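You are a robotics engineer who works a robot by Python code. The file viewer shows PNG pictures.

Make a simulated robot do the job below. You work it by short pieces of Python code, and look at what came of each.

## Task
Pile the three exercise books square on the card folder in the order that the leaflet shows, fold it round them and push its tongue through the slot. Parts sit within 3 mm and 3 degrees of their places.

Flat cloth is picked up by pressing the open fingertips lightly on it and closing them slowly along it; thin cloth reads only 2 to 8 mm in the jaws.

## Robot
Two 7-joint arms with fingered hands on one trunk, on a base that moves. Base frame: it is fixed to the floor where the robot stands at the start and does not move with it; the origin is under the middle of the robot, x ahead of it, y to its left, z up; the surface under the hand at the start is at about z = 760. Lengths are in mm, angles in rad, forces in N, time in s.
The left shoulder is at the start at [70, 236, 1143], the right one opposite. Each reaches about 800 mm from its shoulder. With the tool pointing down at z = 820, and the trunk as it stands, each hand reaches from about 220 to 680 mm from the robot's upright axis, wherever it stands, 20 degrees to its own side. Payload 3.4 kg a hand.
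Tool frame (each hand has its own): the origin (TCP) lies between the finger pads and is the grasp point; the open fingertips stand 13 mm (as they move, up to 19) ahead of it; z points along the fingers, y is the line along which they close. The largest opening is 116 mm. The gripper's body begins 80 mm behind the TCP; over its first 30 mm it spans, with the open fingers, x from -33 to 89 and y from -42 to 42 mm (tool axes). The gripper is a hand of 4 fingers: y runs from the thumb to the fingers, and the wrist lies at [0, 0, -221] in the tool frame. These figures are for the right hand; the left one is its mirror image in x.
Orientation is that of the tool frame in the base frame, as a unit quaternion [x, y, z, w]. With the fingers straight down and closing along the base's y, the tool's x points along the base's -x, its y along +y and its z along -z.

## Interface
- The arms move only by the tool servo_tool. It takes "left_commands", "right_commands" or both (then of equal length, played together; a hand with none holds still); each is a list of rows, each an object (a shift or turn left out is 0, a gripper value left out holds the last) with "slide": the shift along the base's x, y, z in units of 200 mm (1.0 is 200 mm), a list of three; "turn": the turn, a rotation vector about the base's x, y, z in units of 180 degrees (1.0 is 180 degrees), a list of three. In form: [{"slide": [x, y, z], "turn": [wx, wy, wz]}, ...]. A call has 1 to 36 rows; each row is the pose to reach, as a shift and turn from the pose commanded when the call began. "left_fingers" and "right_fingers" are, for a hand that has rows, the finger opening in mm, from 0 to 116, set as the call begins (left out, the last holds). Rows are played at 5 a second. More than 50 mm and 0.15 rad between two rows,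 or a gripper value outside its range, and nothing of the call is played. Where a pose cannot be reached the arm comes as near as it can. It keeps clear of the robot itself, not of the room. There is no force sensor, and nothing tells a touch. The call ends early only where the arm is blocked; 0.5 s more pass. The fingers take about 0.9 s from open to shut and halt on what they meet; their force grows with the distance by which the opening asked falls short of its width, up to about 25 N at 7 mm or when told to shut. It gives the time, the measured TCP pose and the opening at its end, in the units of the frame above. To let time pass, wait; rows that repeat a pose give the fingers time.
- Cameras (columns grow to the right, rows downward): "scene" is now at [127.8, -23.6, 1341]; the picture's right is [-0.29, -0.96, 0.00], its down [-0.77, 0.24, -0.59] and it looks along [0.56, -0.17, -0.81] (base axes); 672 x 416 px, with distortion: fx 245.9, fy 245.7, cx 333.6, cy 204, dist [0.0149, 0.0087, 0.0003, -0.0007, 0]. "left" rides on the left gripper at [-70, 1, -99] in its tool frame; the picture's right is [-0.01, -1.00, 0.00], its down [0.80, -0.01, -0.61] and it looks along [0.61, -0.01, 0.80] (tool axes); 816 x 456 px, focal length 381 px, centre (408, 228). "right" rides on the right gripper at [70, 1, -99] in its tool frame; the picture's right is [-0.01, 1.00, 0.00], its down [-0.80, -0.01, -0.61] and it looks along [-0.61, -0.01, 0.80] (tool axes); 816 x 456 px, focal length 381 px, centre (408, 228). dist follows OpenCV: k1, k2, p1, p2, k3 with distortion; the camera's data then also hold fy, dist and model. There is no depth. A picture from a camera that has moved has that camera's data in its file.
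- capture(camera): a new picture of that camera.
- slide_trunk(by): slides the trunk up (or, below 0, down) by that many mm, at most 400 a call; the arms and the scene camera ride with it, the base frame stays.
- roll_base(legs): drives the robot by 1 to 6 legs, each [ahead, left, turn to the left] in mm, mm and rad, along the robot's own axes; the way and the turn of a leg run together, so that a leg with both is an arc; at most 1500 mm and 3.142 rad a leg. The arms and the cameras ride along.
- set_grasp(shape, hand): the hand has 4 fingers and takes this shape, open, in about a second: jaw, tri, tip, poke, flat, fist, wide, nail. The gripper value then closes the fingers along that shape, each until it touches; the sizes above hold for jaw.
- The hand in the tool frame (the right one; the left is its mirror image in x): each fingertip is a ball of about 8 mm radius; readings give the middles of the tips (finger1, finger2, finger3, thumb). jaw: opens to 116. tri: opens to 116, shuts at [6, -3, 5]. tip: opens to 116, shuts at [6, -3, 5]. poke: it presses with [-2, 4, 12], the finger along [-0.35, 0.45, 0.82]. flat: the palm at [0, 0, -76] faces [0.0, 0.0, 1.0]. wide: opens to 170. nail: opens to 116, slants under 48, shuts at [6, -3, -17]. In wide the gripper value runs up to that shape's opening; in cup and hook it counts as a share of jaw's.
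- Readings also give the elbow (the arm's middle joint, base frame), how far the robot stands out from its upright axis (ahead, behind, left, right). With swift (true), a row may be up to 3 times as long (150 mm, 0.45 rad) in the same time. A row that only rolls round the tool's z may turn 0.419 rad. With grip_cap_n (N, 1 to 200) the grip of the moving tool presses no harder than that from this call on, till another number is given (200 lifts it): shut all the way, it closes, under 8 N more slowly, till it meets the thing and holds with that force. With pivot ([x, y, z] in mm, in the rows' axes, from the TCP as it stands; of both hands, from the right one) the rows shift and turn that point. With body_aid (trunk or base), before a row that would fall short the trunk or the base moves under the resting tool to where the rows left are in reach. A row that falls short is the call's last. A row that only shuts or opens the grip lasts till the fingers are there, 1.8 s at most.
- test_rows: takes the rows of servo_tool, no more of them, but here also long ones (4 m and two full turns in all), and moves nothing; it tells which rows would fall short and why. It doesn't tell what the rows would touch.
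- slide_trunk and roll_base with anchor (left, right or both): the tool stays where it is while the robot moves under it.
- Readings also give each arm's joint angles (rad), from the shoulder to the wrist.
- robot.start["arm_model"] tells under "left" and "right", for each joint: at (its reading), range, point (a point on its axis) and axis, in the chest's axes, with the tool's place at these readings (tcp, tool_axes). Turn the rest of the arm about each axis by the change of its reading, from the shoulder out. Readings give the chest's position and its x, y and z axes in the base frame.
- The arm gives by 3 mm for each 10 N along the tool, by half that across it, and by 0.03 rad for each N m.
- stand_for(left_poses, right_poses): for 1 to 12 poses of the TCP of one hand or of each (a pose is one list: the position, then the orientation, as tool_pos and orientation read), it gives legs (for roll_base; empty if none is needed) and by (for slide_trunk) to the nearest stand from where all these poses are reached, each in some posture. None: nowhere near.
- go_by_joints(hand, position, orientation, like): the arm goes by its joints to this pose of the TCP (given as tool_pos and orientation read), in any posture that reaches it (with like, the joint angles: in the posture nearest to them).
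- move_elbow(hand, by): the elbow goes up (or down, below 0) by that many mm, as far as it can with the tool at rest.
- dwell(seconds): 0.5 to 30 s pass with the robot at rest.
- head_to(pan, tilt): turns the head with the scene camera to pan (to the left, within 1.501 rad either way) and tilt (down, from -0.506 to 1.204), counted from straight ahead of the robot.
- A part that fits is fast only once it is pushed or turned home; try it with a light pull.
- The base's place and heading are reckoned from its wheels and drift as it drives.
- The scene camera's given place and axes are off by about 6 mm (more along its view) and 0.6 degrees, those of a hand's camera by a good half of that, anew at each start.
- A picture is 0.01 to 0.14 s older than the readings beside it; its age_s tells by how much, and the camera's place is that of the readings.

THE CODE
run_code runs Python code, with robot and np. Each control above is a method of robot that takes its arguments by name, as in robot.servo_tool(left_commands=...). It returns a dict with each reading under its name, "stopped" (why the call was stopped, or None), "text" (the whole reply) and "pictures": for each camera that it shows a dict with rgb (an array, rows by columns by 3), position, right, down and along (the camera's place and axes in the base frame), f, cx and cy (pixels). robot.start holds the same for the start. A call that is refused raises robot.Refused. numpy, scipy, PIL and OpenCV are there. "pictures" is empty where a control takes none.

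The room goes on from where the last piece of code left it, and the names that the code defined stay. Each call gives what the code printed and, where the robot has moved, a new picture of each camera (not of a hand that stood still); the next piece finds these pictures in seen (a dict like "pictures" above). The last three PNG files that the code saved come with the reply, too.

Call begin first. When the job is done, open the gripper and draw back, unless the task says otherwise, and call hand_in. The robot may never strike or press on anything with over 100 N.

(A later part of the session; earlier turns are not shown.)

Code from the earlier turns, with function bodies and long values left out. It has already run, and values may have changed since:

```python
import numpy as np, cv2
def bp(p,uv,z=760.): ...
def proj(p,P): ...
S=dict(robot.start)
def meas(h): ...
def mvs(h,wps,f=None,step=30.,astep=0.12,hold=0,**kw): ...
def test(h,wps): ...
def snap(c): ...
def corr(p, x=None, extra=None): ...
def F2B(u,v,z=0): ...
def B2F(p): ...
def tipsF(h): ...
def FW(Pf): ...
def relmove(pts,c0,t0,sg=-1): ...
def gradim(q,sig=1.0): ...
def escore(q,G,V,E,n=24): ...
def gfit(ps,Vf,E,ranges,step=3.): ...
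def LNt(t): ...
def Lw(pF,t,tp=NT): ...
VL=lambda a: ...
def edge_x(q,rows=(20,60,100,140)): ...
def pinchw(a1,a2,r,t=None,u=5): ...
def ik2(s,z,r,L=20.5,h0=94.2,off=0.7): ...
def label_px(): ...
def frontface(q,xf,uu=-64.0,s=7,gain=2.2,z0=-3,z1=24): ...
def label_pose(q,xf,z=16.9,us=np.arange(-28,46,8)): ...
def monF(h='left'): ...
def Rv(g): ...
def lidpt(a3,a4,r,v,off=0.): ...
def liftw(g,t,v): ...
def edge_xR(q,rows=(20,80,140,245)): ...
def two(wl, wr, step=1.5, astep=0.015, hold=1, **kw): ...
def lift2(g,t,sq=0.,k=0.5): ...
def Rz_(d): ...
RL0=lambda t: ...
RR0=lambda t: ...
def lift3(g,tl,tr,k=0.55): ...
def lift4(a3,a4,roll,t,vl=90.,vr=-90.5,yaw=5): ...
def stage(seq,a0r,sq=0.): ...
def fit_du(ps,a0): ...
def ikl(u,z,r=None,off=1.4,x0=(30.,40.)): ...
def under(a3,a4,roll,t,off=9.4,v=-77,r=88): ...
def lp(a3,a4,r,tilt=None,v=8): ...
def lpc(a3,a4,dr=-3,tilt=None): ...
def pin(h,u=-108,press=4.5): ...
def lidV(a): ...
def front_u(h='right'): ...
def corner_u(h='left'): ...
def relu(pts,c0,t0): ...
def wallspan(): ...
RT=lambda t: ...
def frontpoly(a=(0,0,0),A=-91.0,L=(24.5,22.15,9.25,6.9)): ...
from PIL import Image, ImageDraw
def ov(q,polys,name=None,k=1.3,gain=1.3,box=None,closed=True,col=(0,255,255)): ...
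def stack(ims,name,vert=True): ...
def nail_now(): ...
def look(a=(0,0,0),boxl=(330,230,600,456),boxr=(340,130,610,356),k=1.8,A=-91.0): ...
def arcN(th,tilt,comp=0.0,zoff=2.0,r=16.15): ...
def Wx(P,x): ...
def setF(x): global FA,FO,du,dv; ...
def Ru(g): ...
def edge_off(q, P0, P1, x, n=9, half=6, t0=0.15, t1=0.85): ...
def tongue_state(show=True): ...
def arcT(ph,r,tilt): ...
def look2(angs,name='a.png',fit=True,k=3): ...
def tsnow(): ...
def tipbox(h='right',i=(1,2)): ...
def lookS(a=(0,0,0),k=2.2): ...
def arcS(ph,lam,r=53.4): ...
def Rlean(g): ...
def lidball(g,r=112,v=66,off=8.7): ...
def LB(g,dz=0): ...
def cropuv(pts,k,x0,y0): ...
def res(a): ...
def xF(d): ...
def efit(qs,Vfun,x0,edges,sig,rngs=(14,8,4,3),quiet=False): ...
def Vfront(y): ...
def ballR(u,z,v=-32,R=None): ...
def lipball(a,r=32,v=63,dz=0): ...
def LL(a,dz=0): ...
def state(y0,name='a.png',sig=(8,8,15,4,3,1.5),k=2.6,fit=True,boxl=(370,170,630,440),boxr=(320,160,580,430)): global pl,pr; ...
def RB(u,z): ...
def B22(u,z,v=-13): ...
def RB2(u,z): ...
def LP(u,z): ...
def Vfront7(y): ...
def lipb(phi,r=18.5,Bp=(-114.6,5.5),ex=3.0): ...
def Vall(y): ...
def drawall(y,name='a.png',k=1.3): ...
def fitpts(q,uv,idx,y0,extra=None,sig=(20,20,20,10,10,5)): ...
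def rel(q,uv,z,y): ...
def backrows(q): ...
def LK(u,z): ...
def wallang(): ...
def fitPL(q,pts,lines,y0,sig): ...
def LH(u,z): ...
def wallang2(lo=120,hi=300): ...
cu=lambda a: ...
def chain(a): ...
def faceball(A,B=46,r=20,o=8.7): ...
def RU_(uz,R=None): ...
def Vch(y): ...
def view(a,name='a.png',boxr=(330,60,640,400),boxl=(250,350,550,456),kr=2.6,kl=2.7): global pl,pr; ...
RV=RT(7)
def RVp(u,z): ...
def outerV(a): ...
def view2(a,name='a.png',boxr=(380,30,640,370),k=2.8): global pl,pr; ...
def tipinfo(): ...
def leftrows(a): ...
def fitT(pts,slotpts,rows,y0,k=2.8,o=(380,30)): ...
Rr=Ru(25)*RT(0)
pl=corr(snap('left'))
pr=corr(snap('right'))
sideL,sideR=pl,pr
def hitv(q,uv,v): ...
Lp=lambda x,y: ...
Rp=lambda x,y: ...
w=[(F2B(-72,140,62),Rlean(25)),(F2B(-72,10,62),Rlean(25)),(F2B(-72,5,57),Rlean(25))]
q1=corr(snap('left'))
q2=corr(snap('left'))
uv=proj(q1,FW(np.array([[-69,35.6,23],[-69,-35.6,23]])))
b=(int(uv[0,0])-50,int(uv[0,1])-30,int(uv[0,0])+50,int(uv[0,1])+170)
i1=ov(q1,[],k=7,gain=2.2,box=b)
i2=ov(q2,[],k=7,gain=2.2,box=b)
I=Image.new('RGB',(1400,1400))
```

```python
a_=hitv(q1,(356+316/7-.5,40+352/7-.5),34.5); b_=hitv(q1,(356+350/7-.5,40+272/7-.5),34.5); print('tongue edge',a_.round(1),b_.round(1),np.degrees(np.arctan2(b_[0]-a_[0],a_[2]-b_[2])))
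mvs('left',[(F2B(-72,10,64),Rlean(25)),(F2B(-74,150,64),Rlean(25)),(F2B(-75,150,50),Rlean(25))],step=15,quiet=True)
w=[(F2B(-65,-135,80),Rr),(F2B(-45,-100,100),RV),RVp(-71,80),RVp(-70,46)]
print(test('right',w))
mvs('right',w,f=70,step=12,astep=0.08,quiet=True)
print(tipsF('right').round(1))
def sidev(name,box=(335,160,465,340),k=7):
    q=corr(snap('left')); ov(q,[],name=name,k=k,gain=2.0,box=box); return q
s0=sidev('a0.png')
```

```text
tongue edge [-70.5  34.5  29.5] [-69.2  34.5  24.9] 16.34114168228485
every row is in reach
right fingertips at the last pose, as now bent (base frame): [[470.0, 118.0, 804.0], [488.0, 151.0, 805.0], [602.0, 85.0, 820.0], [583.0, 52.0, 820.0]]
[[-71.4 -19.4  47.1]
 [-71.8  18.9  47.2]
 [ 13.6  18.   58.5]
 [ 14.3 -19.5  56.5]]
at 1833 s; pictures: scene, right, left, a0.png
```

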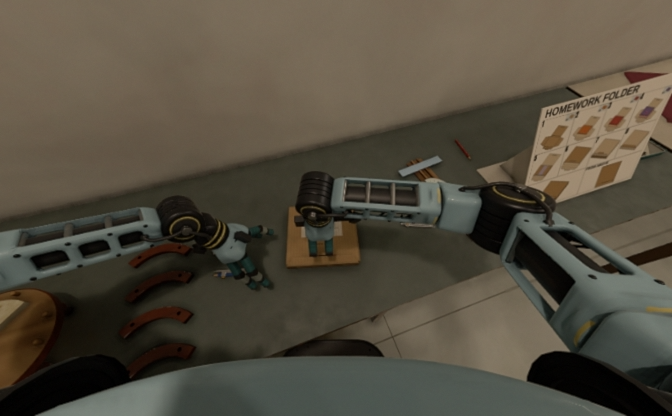

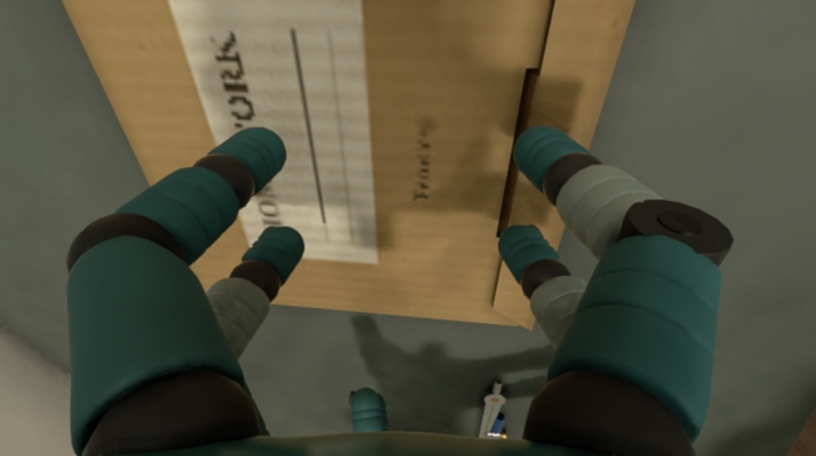

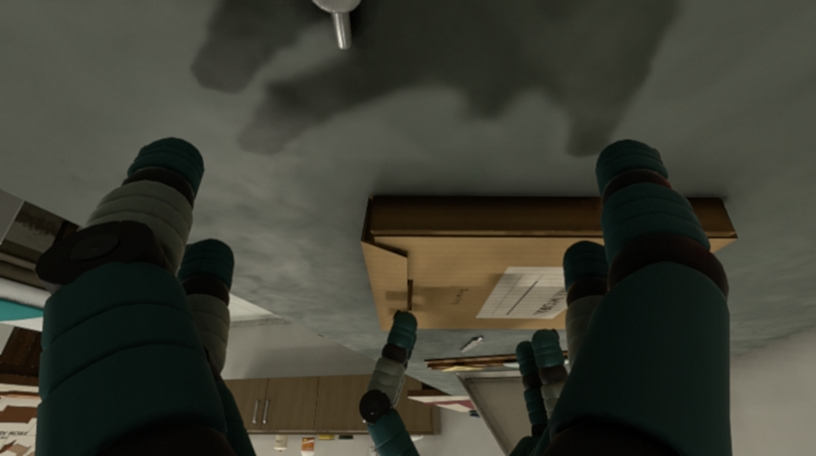

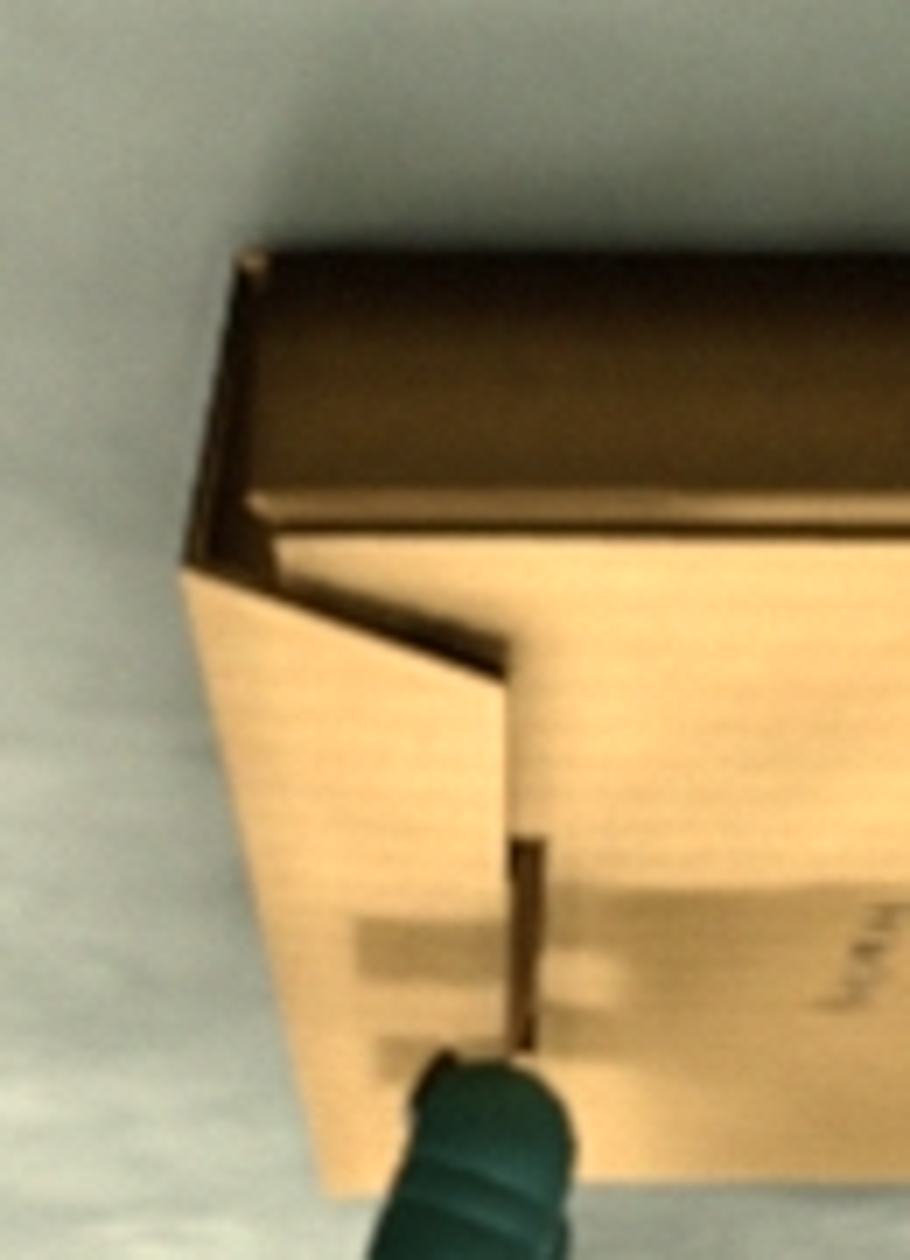

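```python
mvs('right',[RVp(-72,38),RVp(-72,34),RVp(-71.3,31)],step=1.0,quiet=True)
print(tipsF('right').round(1)); s1=sidev('a0.png')
mvs('right',[RVp(-70.5,28.2),RVp(-70.3,26)],step=0.8,quiet=True)
print(tipsF('right').round(1)); s2=sidev('a1.png')
```

```text
[[-73.4 -18.2  36.5]
 [-71.6  19.5  36. ]
 [ 12.3  18.9  46.5]
 [ 12.9 -18.6  44.3]]
[[-71.9 -18.8  33.1]
 [-73.9  19.5  33.3]
 [ 12.4  19.2  43.2]
 [ 13.2 -18.3  41. ]]
at 1839 s; pictures: scene, right, a0.png, a1.png
```

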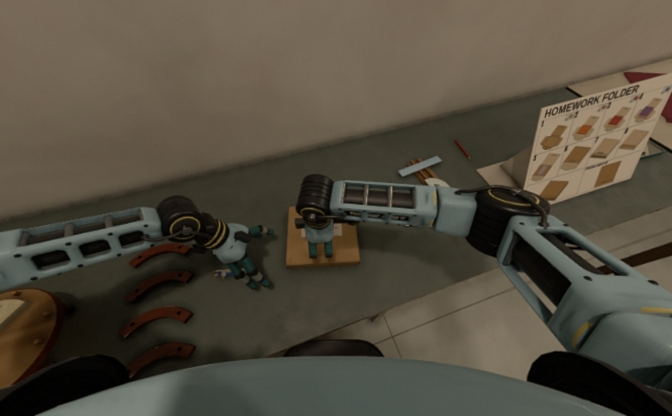

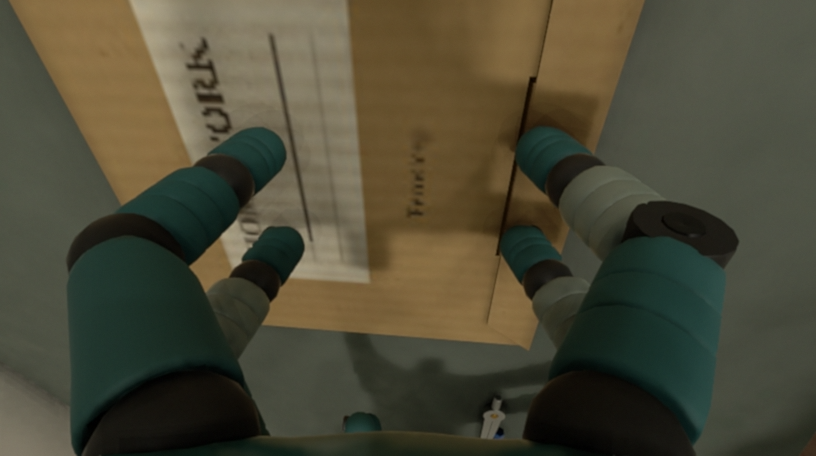

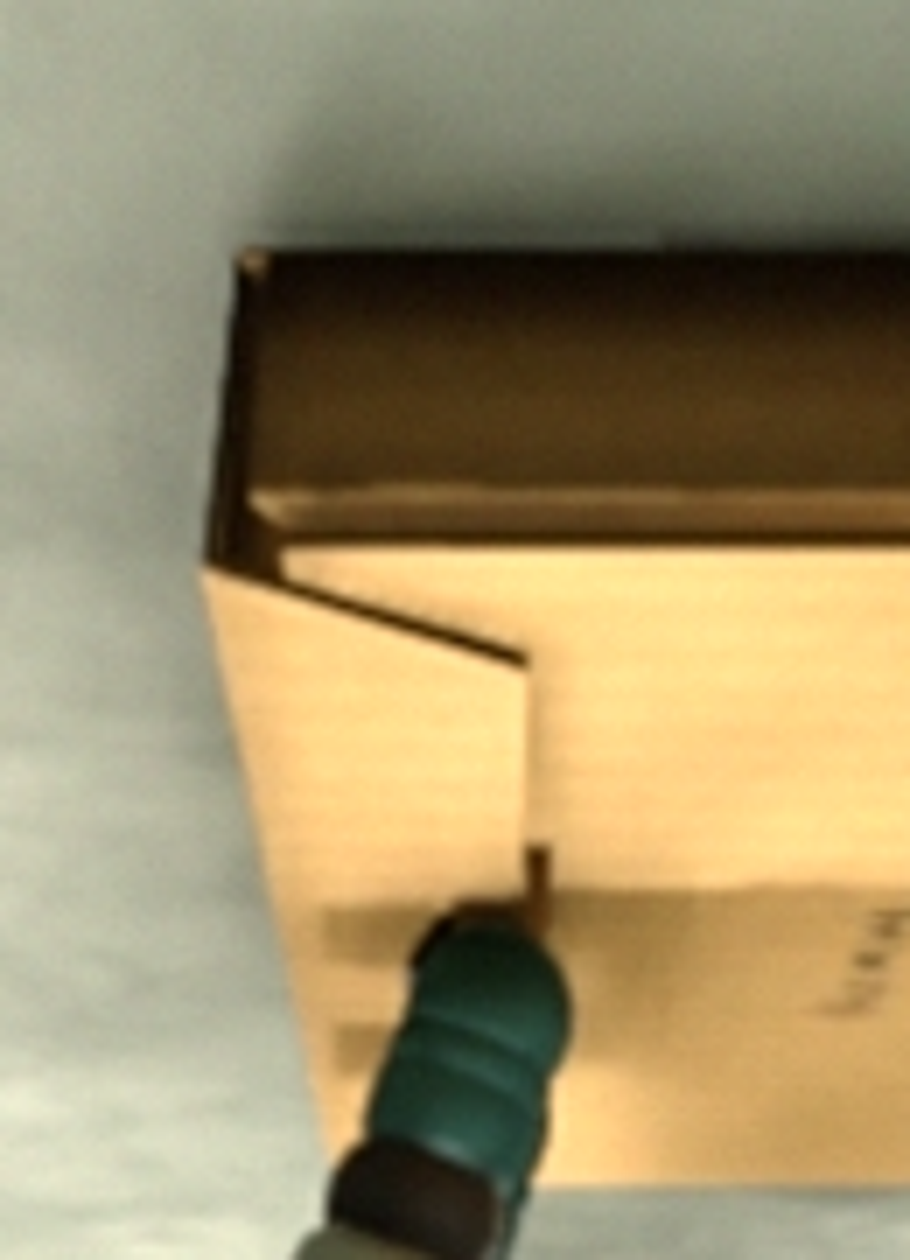

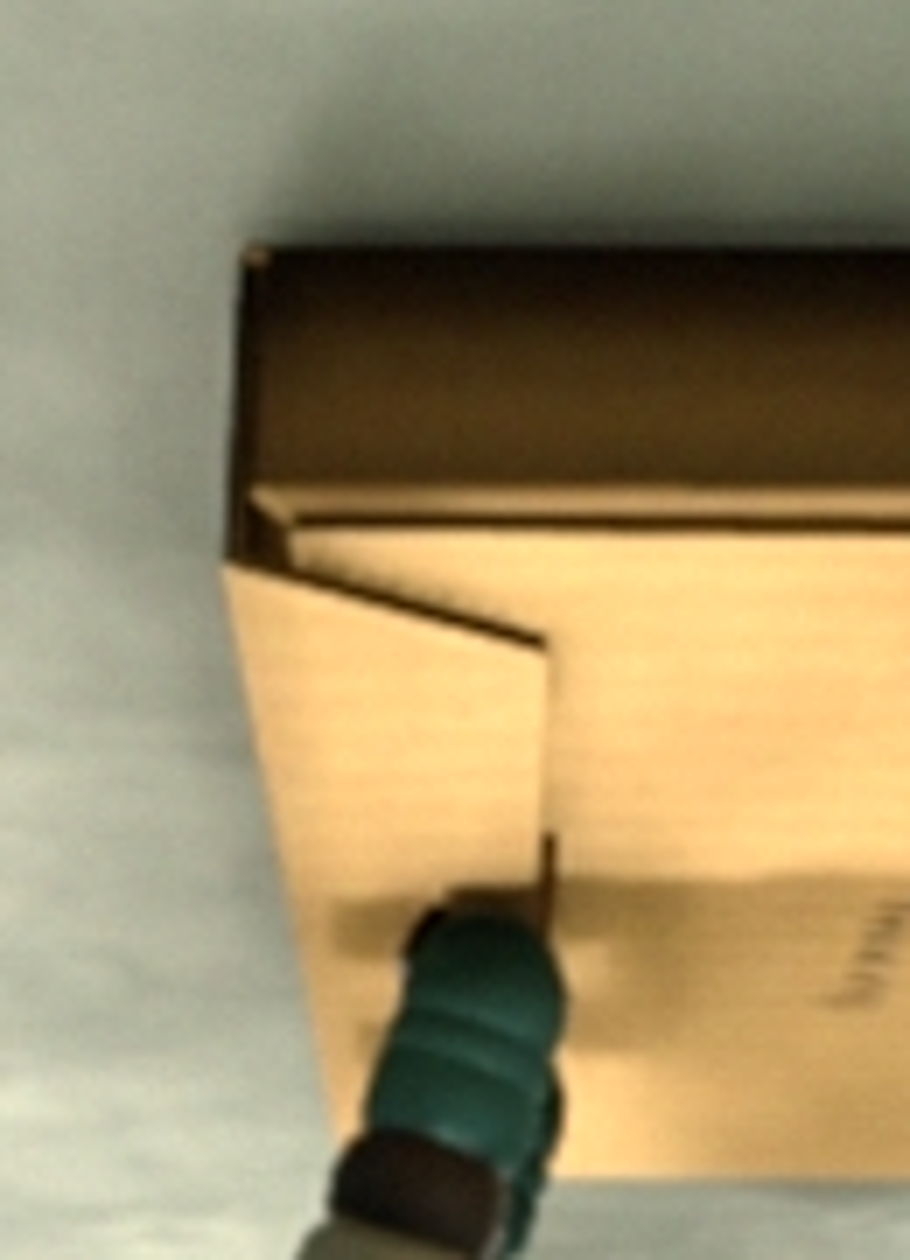

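```python
robot.dwell(seconds=30); robot.dwell(seconds=30)
ims=[]
for z in (30,33,36):
    mvs('right',[RVp(-70.5,z)],step=0.7,quiet=True)
    q=corr(snap('left')); ims.append(ov(q,[],k=6,gain=2.0,box=(345,180,440,330))); print(z,tipsF('right')[:2].round(1).tolist())
I=Image.new('RGB',(570*3,900))
for i,m in enumerate(ims): I.paste(m,(570*i,0))
I.save('a0.png')
```

```text
30 [[-72.6, -15.8, 33.3], [-70.4, 21.2, 33.6]]
33 [[-75.7, -18.2, 35.1], [-73.6, 20.9, 35.8]]
36 [[-72.6, -19.2, 36.8], [-72.3, 19.9, 37.2]]
at 1904 s; pictures: scene, right, a0.png
```

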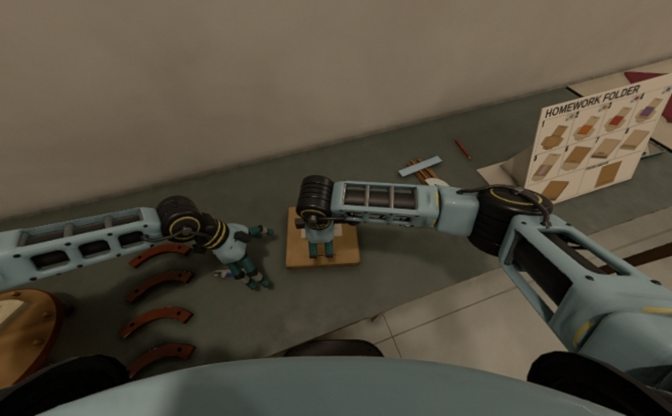

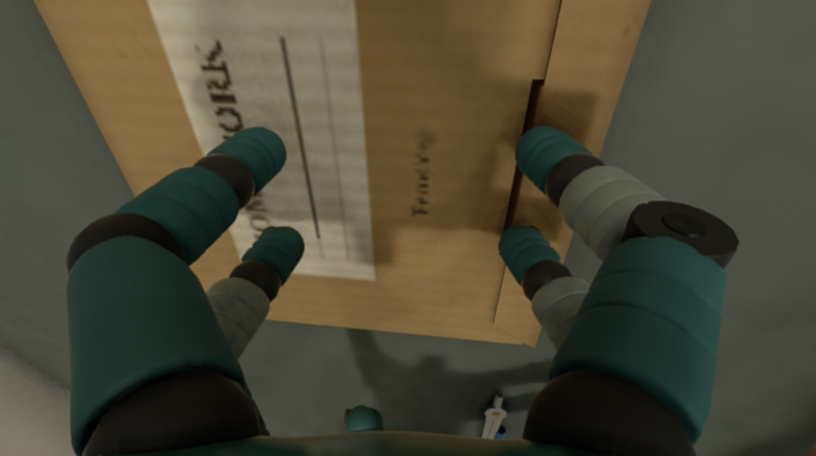

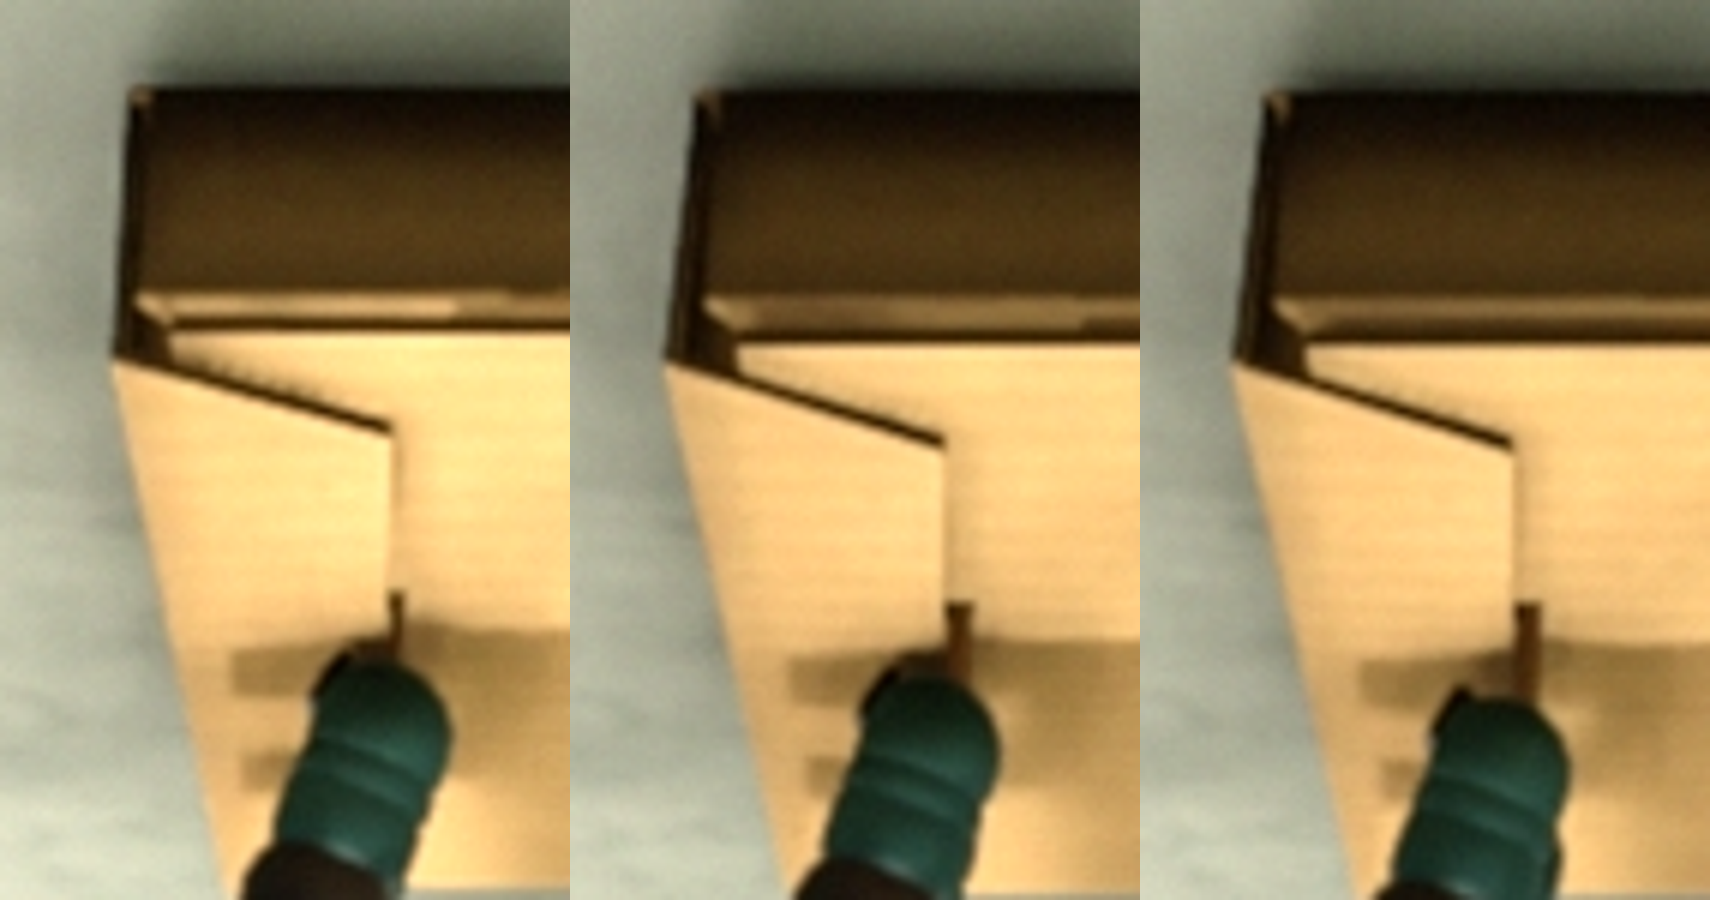

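```python
mvs('right',[RVp(-70.5,40),RVp(-70.5,46)],step=1.5,quiet=True)
mvs('right',[RVp(-71,90),(F2B(-45,-100,110),RV)],step=10,quiet=True)
s3=corr(snap('left')); robot.dwell(seconds=30); s4=corr(snap('left'))
I=Image.new('RGB',(1800,1600))
for i,q in enumerate((s3,s4)): I.paste(ov(q,[],k=10,gain=2.0,box=(345,180,435,340)),(900*i,0))
I.save('a0.png')
```

```text
at 1940 s; pictures: scene, right, a0.png
```

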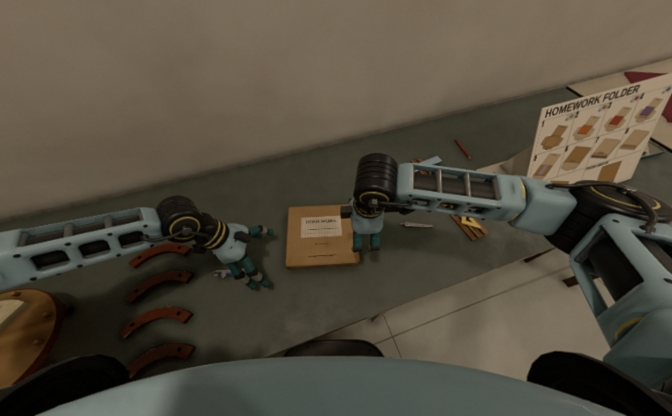

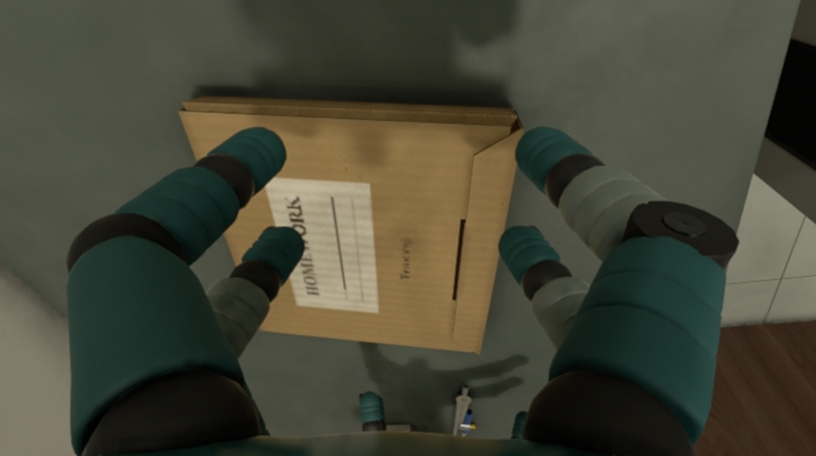

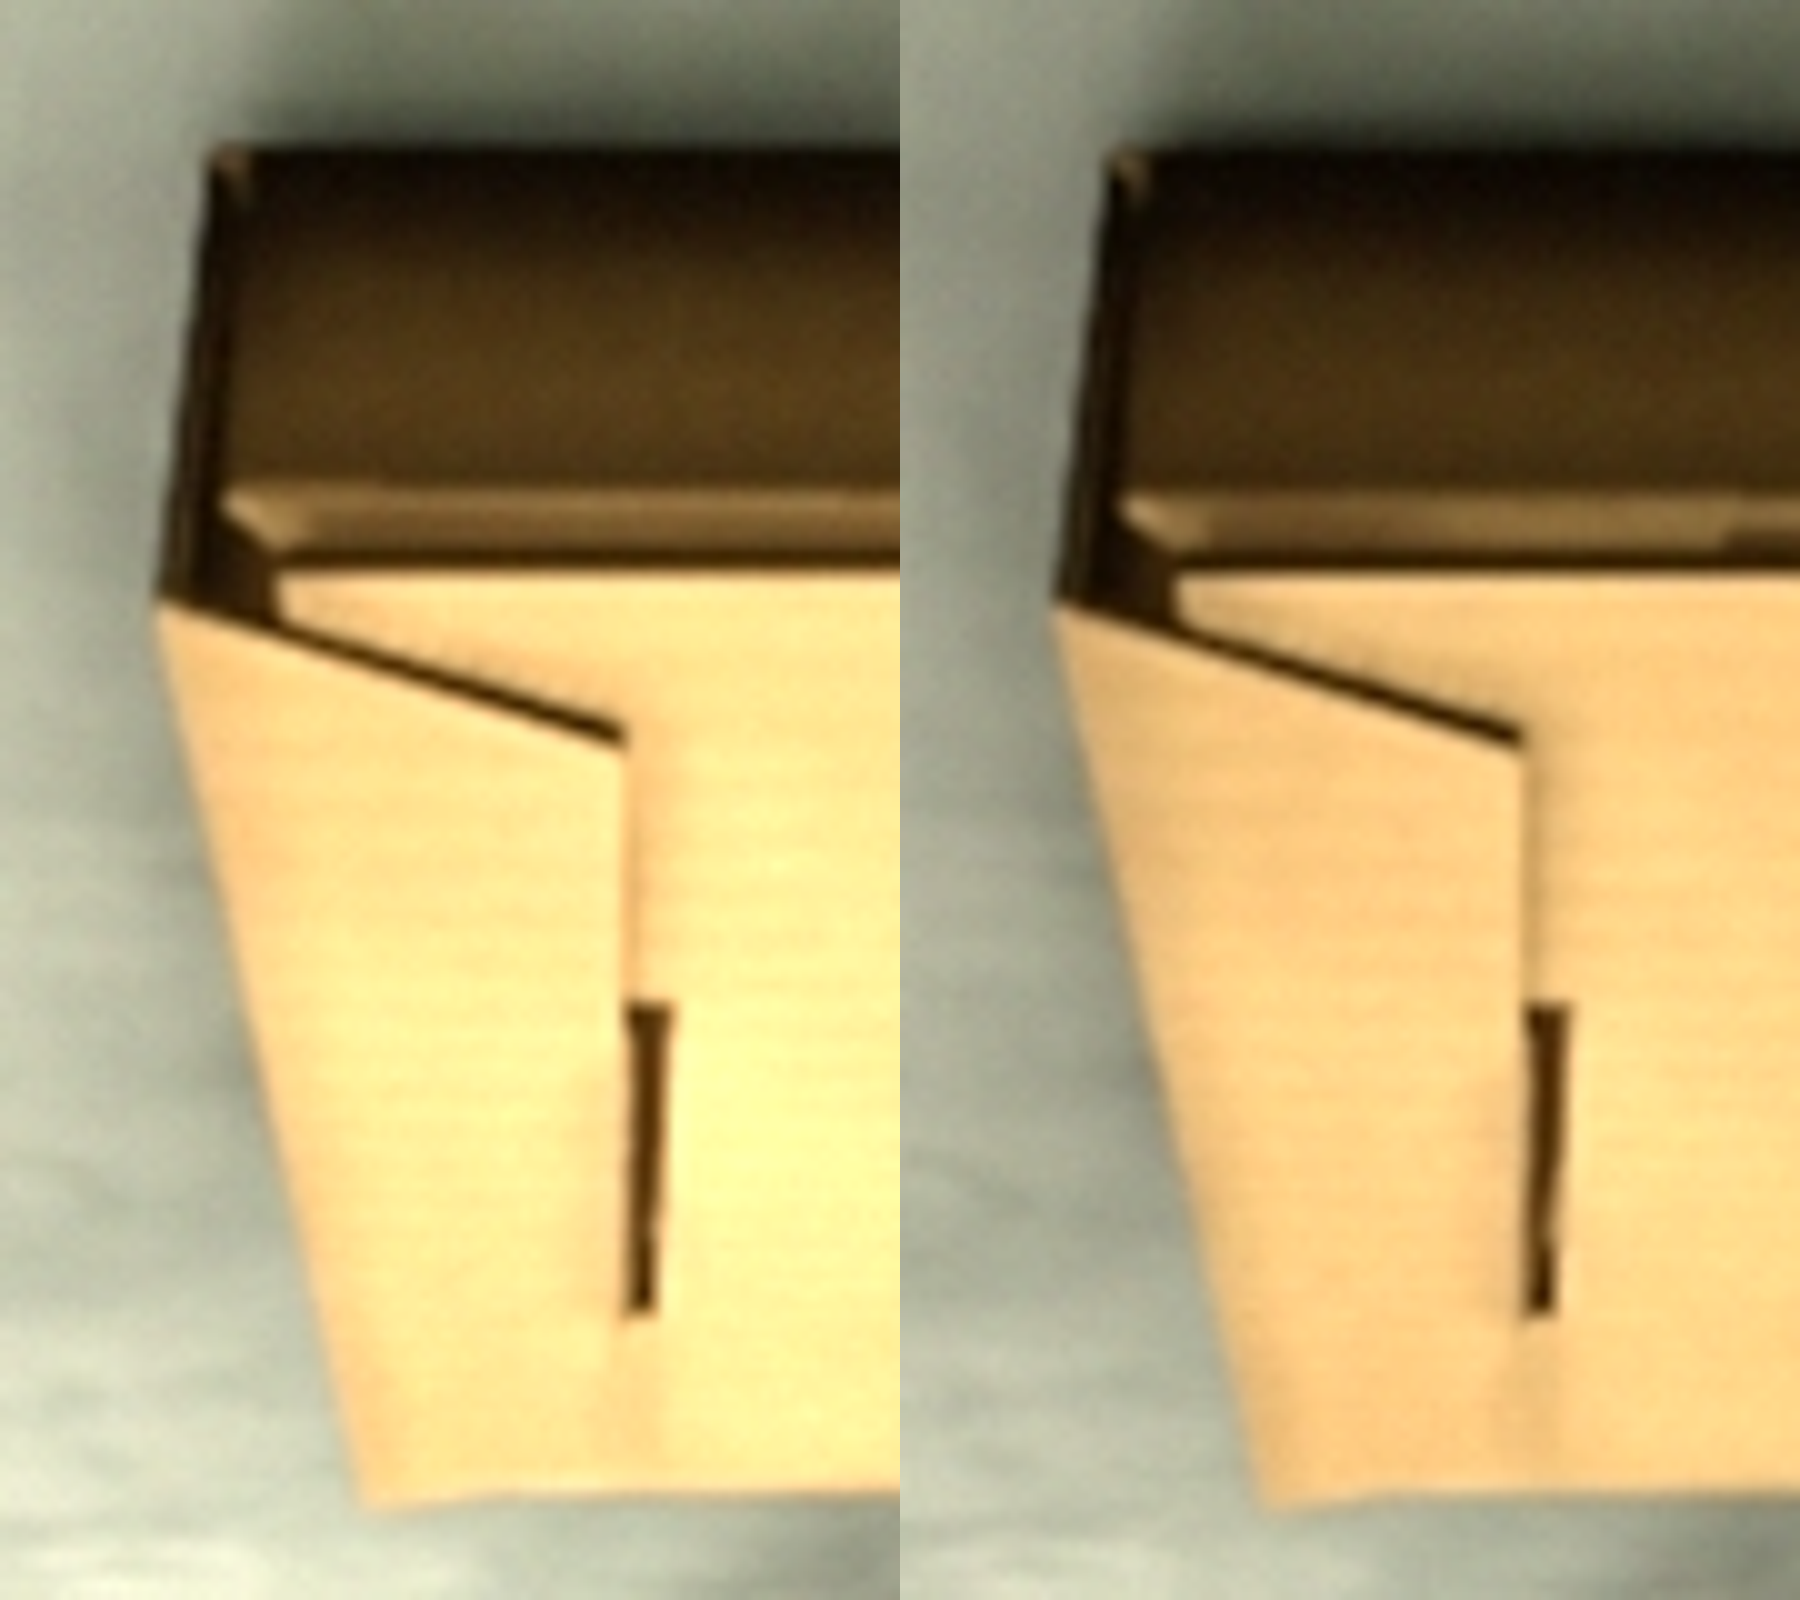

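```python
Lp=lambda x,y:(345+x/10-0.5,180+y/10-0.5)
P={}
for n,xy,v in [('base',(207,158),94.2),('B',(154,603),94.2),('C',(626,752),78.2),('lidf',(272,573),94.2),('slot',(674,1001),35.6)]:
    P[n]=hitv(s4,Lp(*xy),v); print(n,P[n].round(1))
d=P['B']-P['base']; print('wall',np.degrees(np.arctan2(d[2],-d[0])))
d=P['C']-P['B']; print('lip slope',np.degrees(np.arctan2(d[2],d[0])),'lip top over lid top',P['C'][2]-P['slot'][2])
wl=[(F2B(-75,150,110),Rlean(25)),(F2B(-80,210,200),Rlean(10))]
wr=[(F2B(-55,-130,150),RV),(F2B(-80,-190,200),Ru(10)*RT(0))]
print(test('left',wl)); print(test('right',wr))
```

```text
base [-92.2  94.2  -0.2]
B [-93.4  94.2  24.9]
C [-70.8  78.2  25.5]
lidf [-87.9  94.2  23.3]
slot [-67.7  35.6  23.3]
wall 87.31847550893367
lip slope 1.4016355786239785 lip top over lid top 2.1923129154803433
every row is in reach
left fingertips at the last pose, as now bent (base frame): [[549.0, 357.0, 952.0], [530.0, 325.0, 959.0], [645.0, 259.0, 959.0], [664.0, 291.0, 952.0]]
every row is in reach
right fingertips at the last pose, as now bent (base frame): [[352.0, -31.0, 952.0], [371.0, 2.0, 959.0], [446.0, -41.0, 959.0], [427.0, -74.0, 951.0]]
at 1940 s; pictures: scene
```

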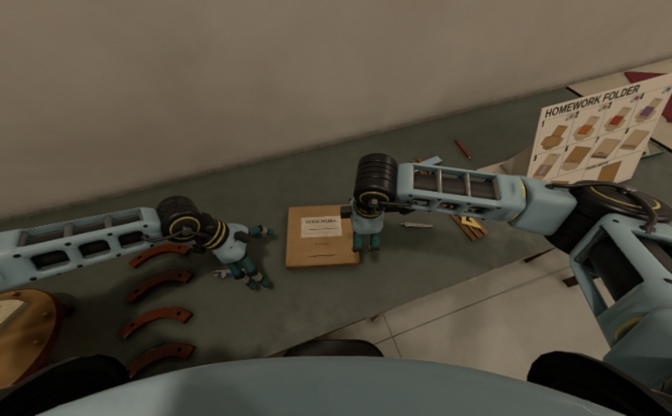

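```python
mvs('left',wl,f=116,step=15,astep=0.06,quiet=True)
mvs('right',wr,f=116,step=15,astep=0.06,quiet=True)
robot.dwell(seconds=10)
sc=snap('scene'); pl=corr(snap('left')); pr=corr(snap('right'))
s_0=robot.start['pictures']['scene']
I=Image.new('RGB',(1344,1664))
I.paste(ov(s_0,[],k=2,gain=1.4),(0,0)); I.paste(ov(sc,[],k=2,gain=1.4),(0,832)); I.save('a0.png')
ov(sc,[],name='a1.png',k=7,gain=1.3,box=(500,70,672,220))
print(S['left_gripper_width'],S['right_gripper_width'],meas('left')[0],meas('right')[0])
```

```text
115.7 114.9 [597.4 307.5 960.8] [399.2 -38.5 959.7]
at 1956 s; pictures: scene, right, left, a0.png, a1.png
```

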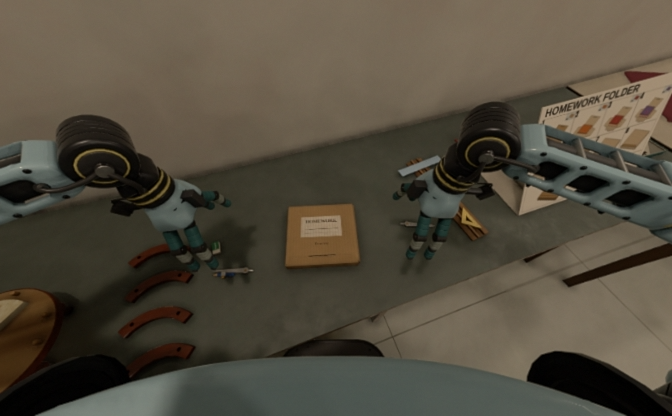

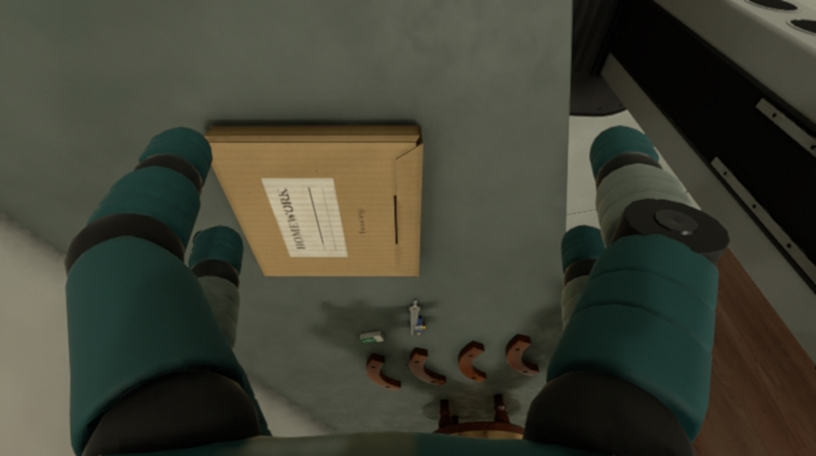

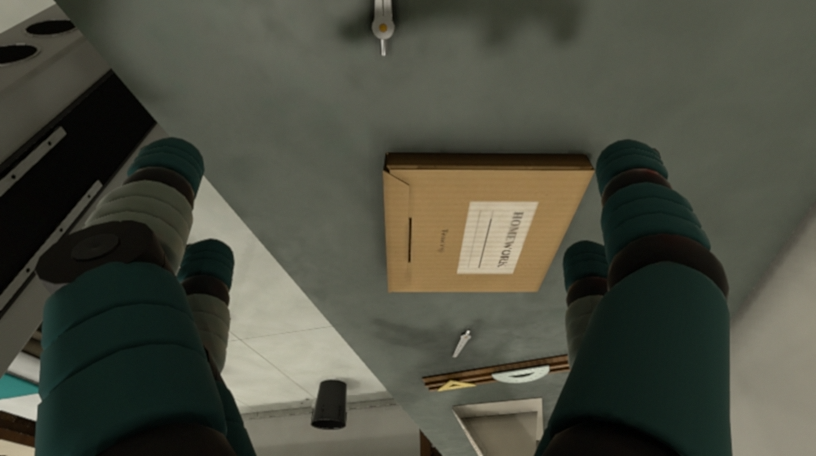

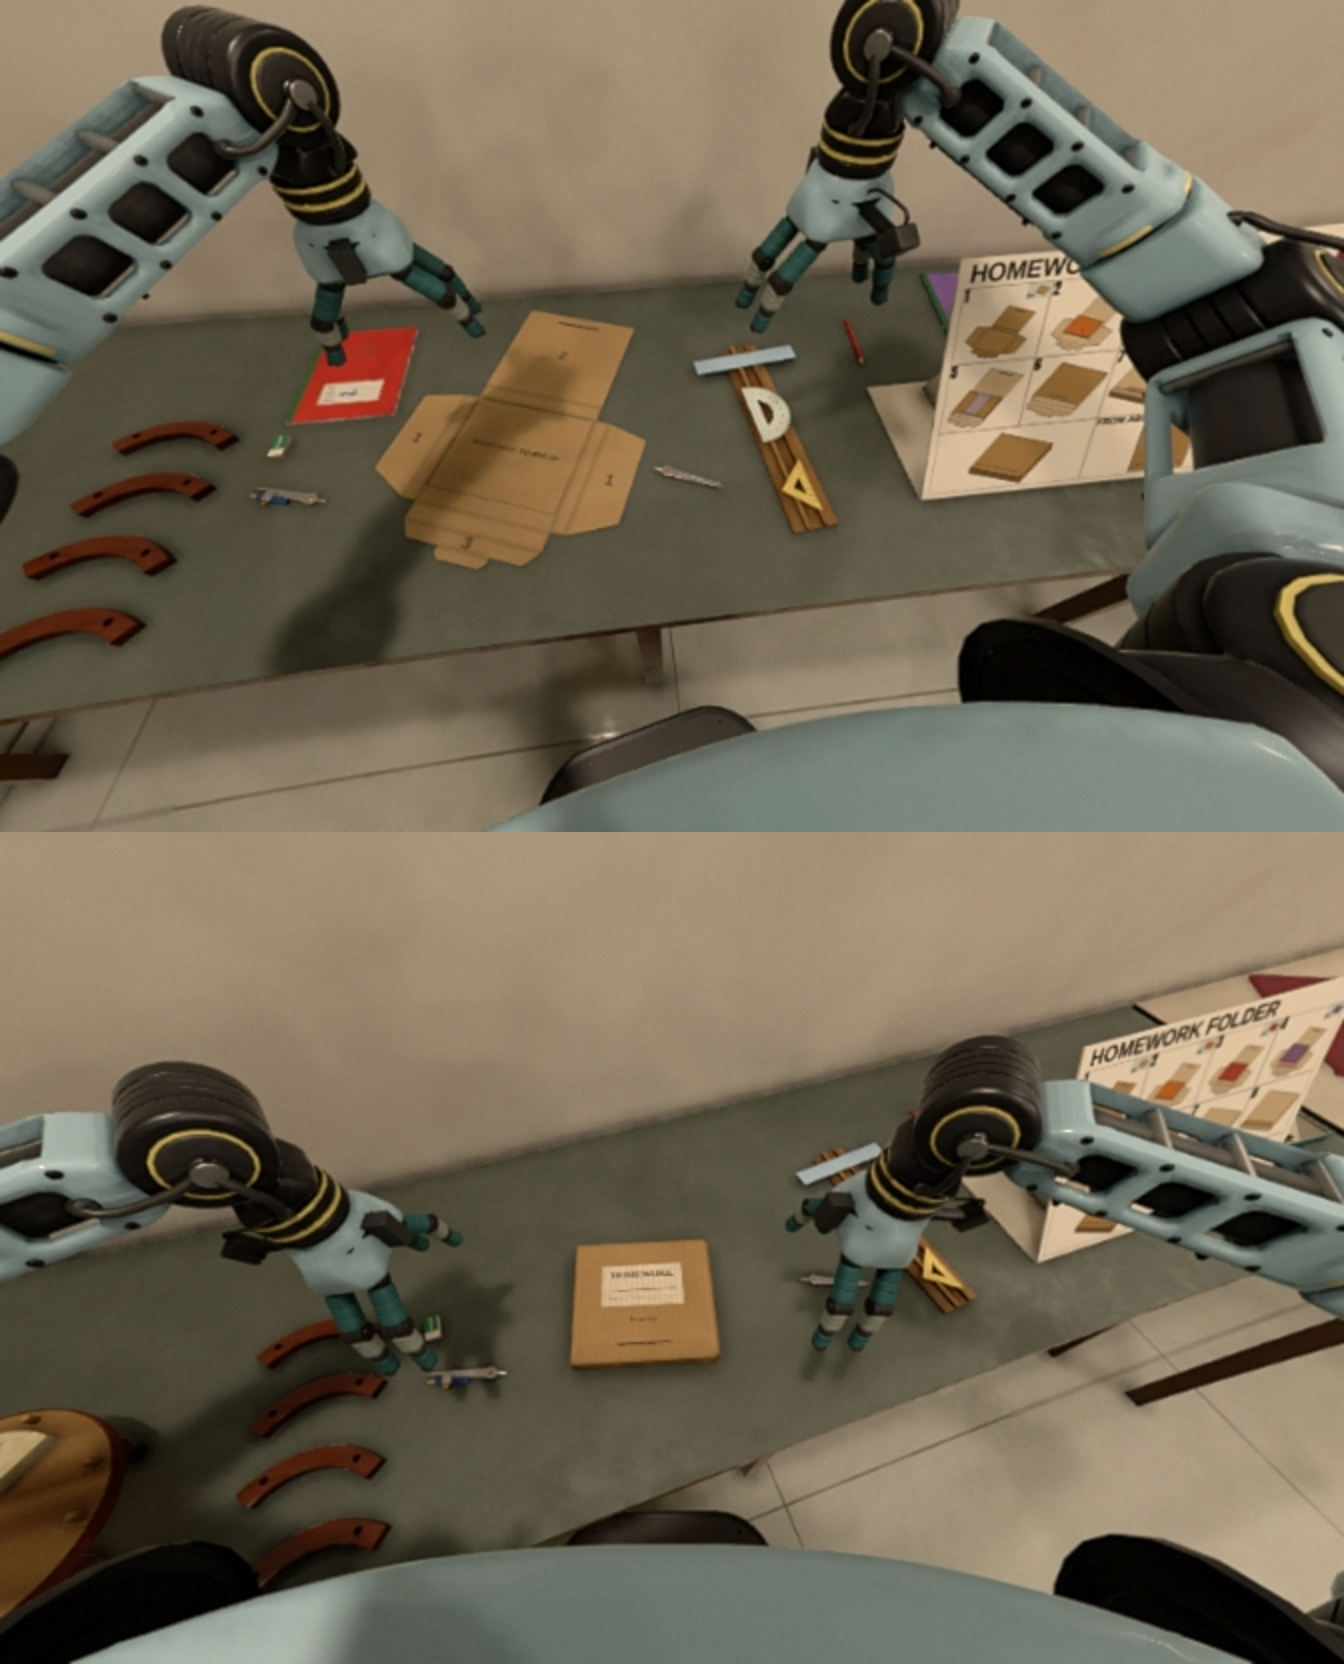

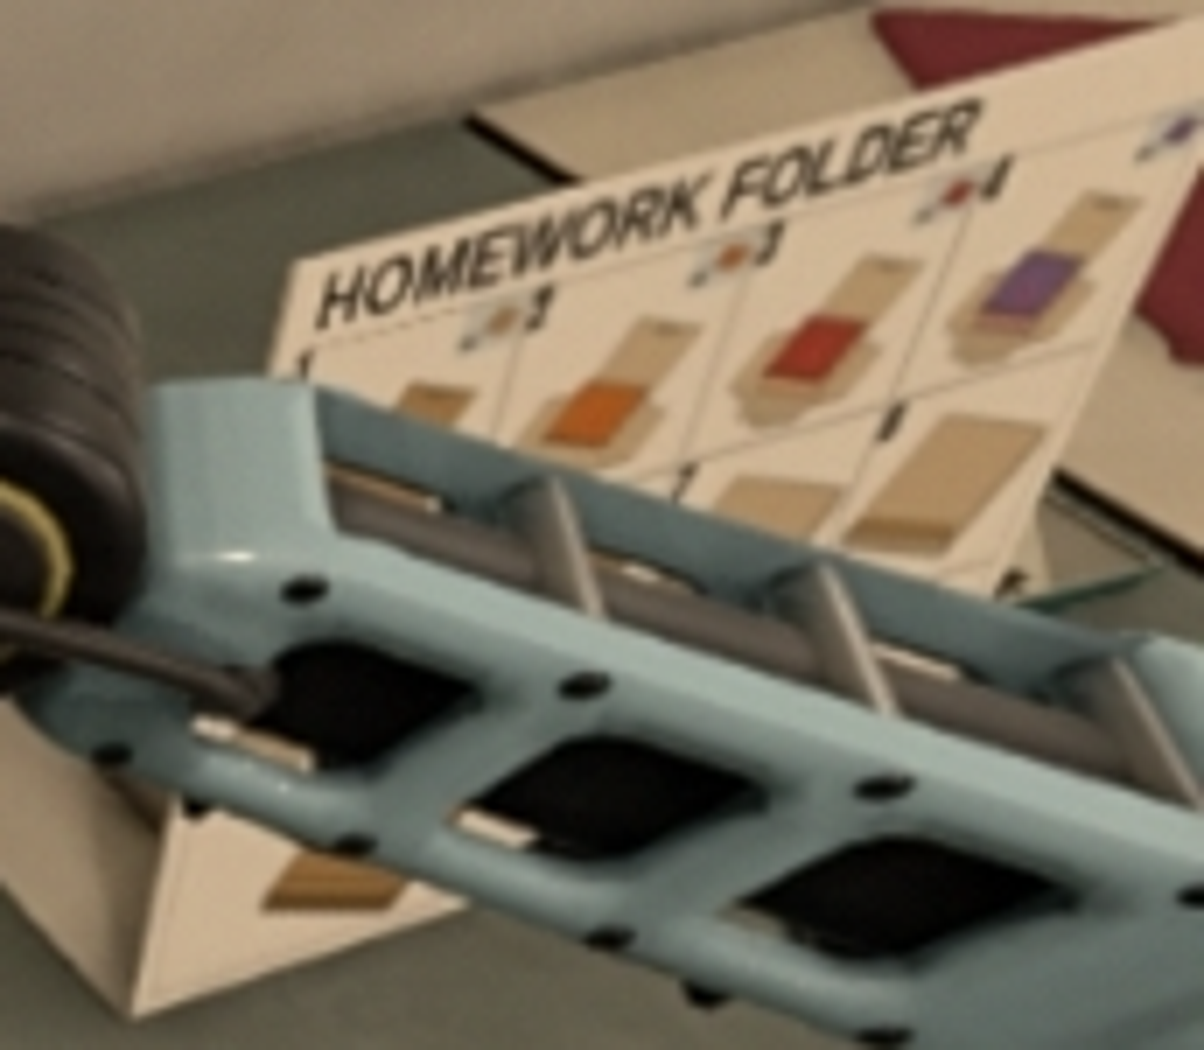

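Request:
hand_in()

```text
Handed in.
```

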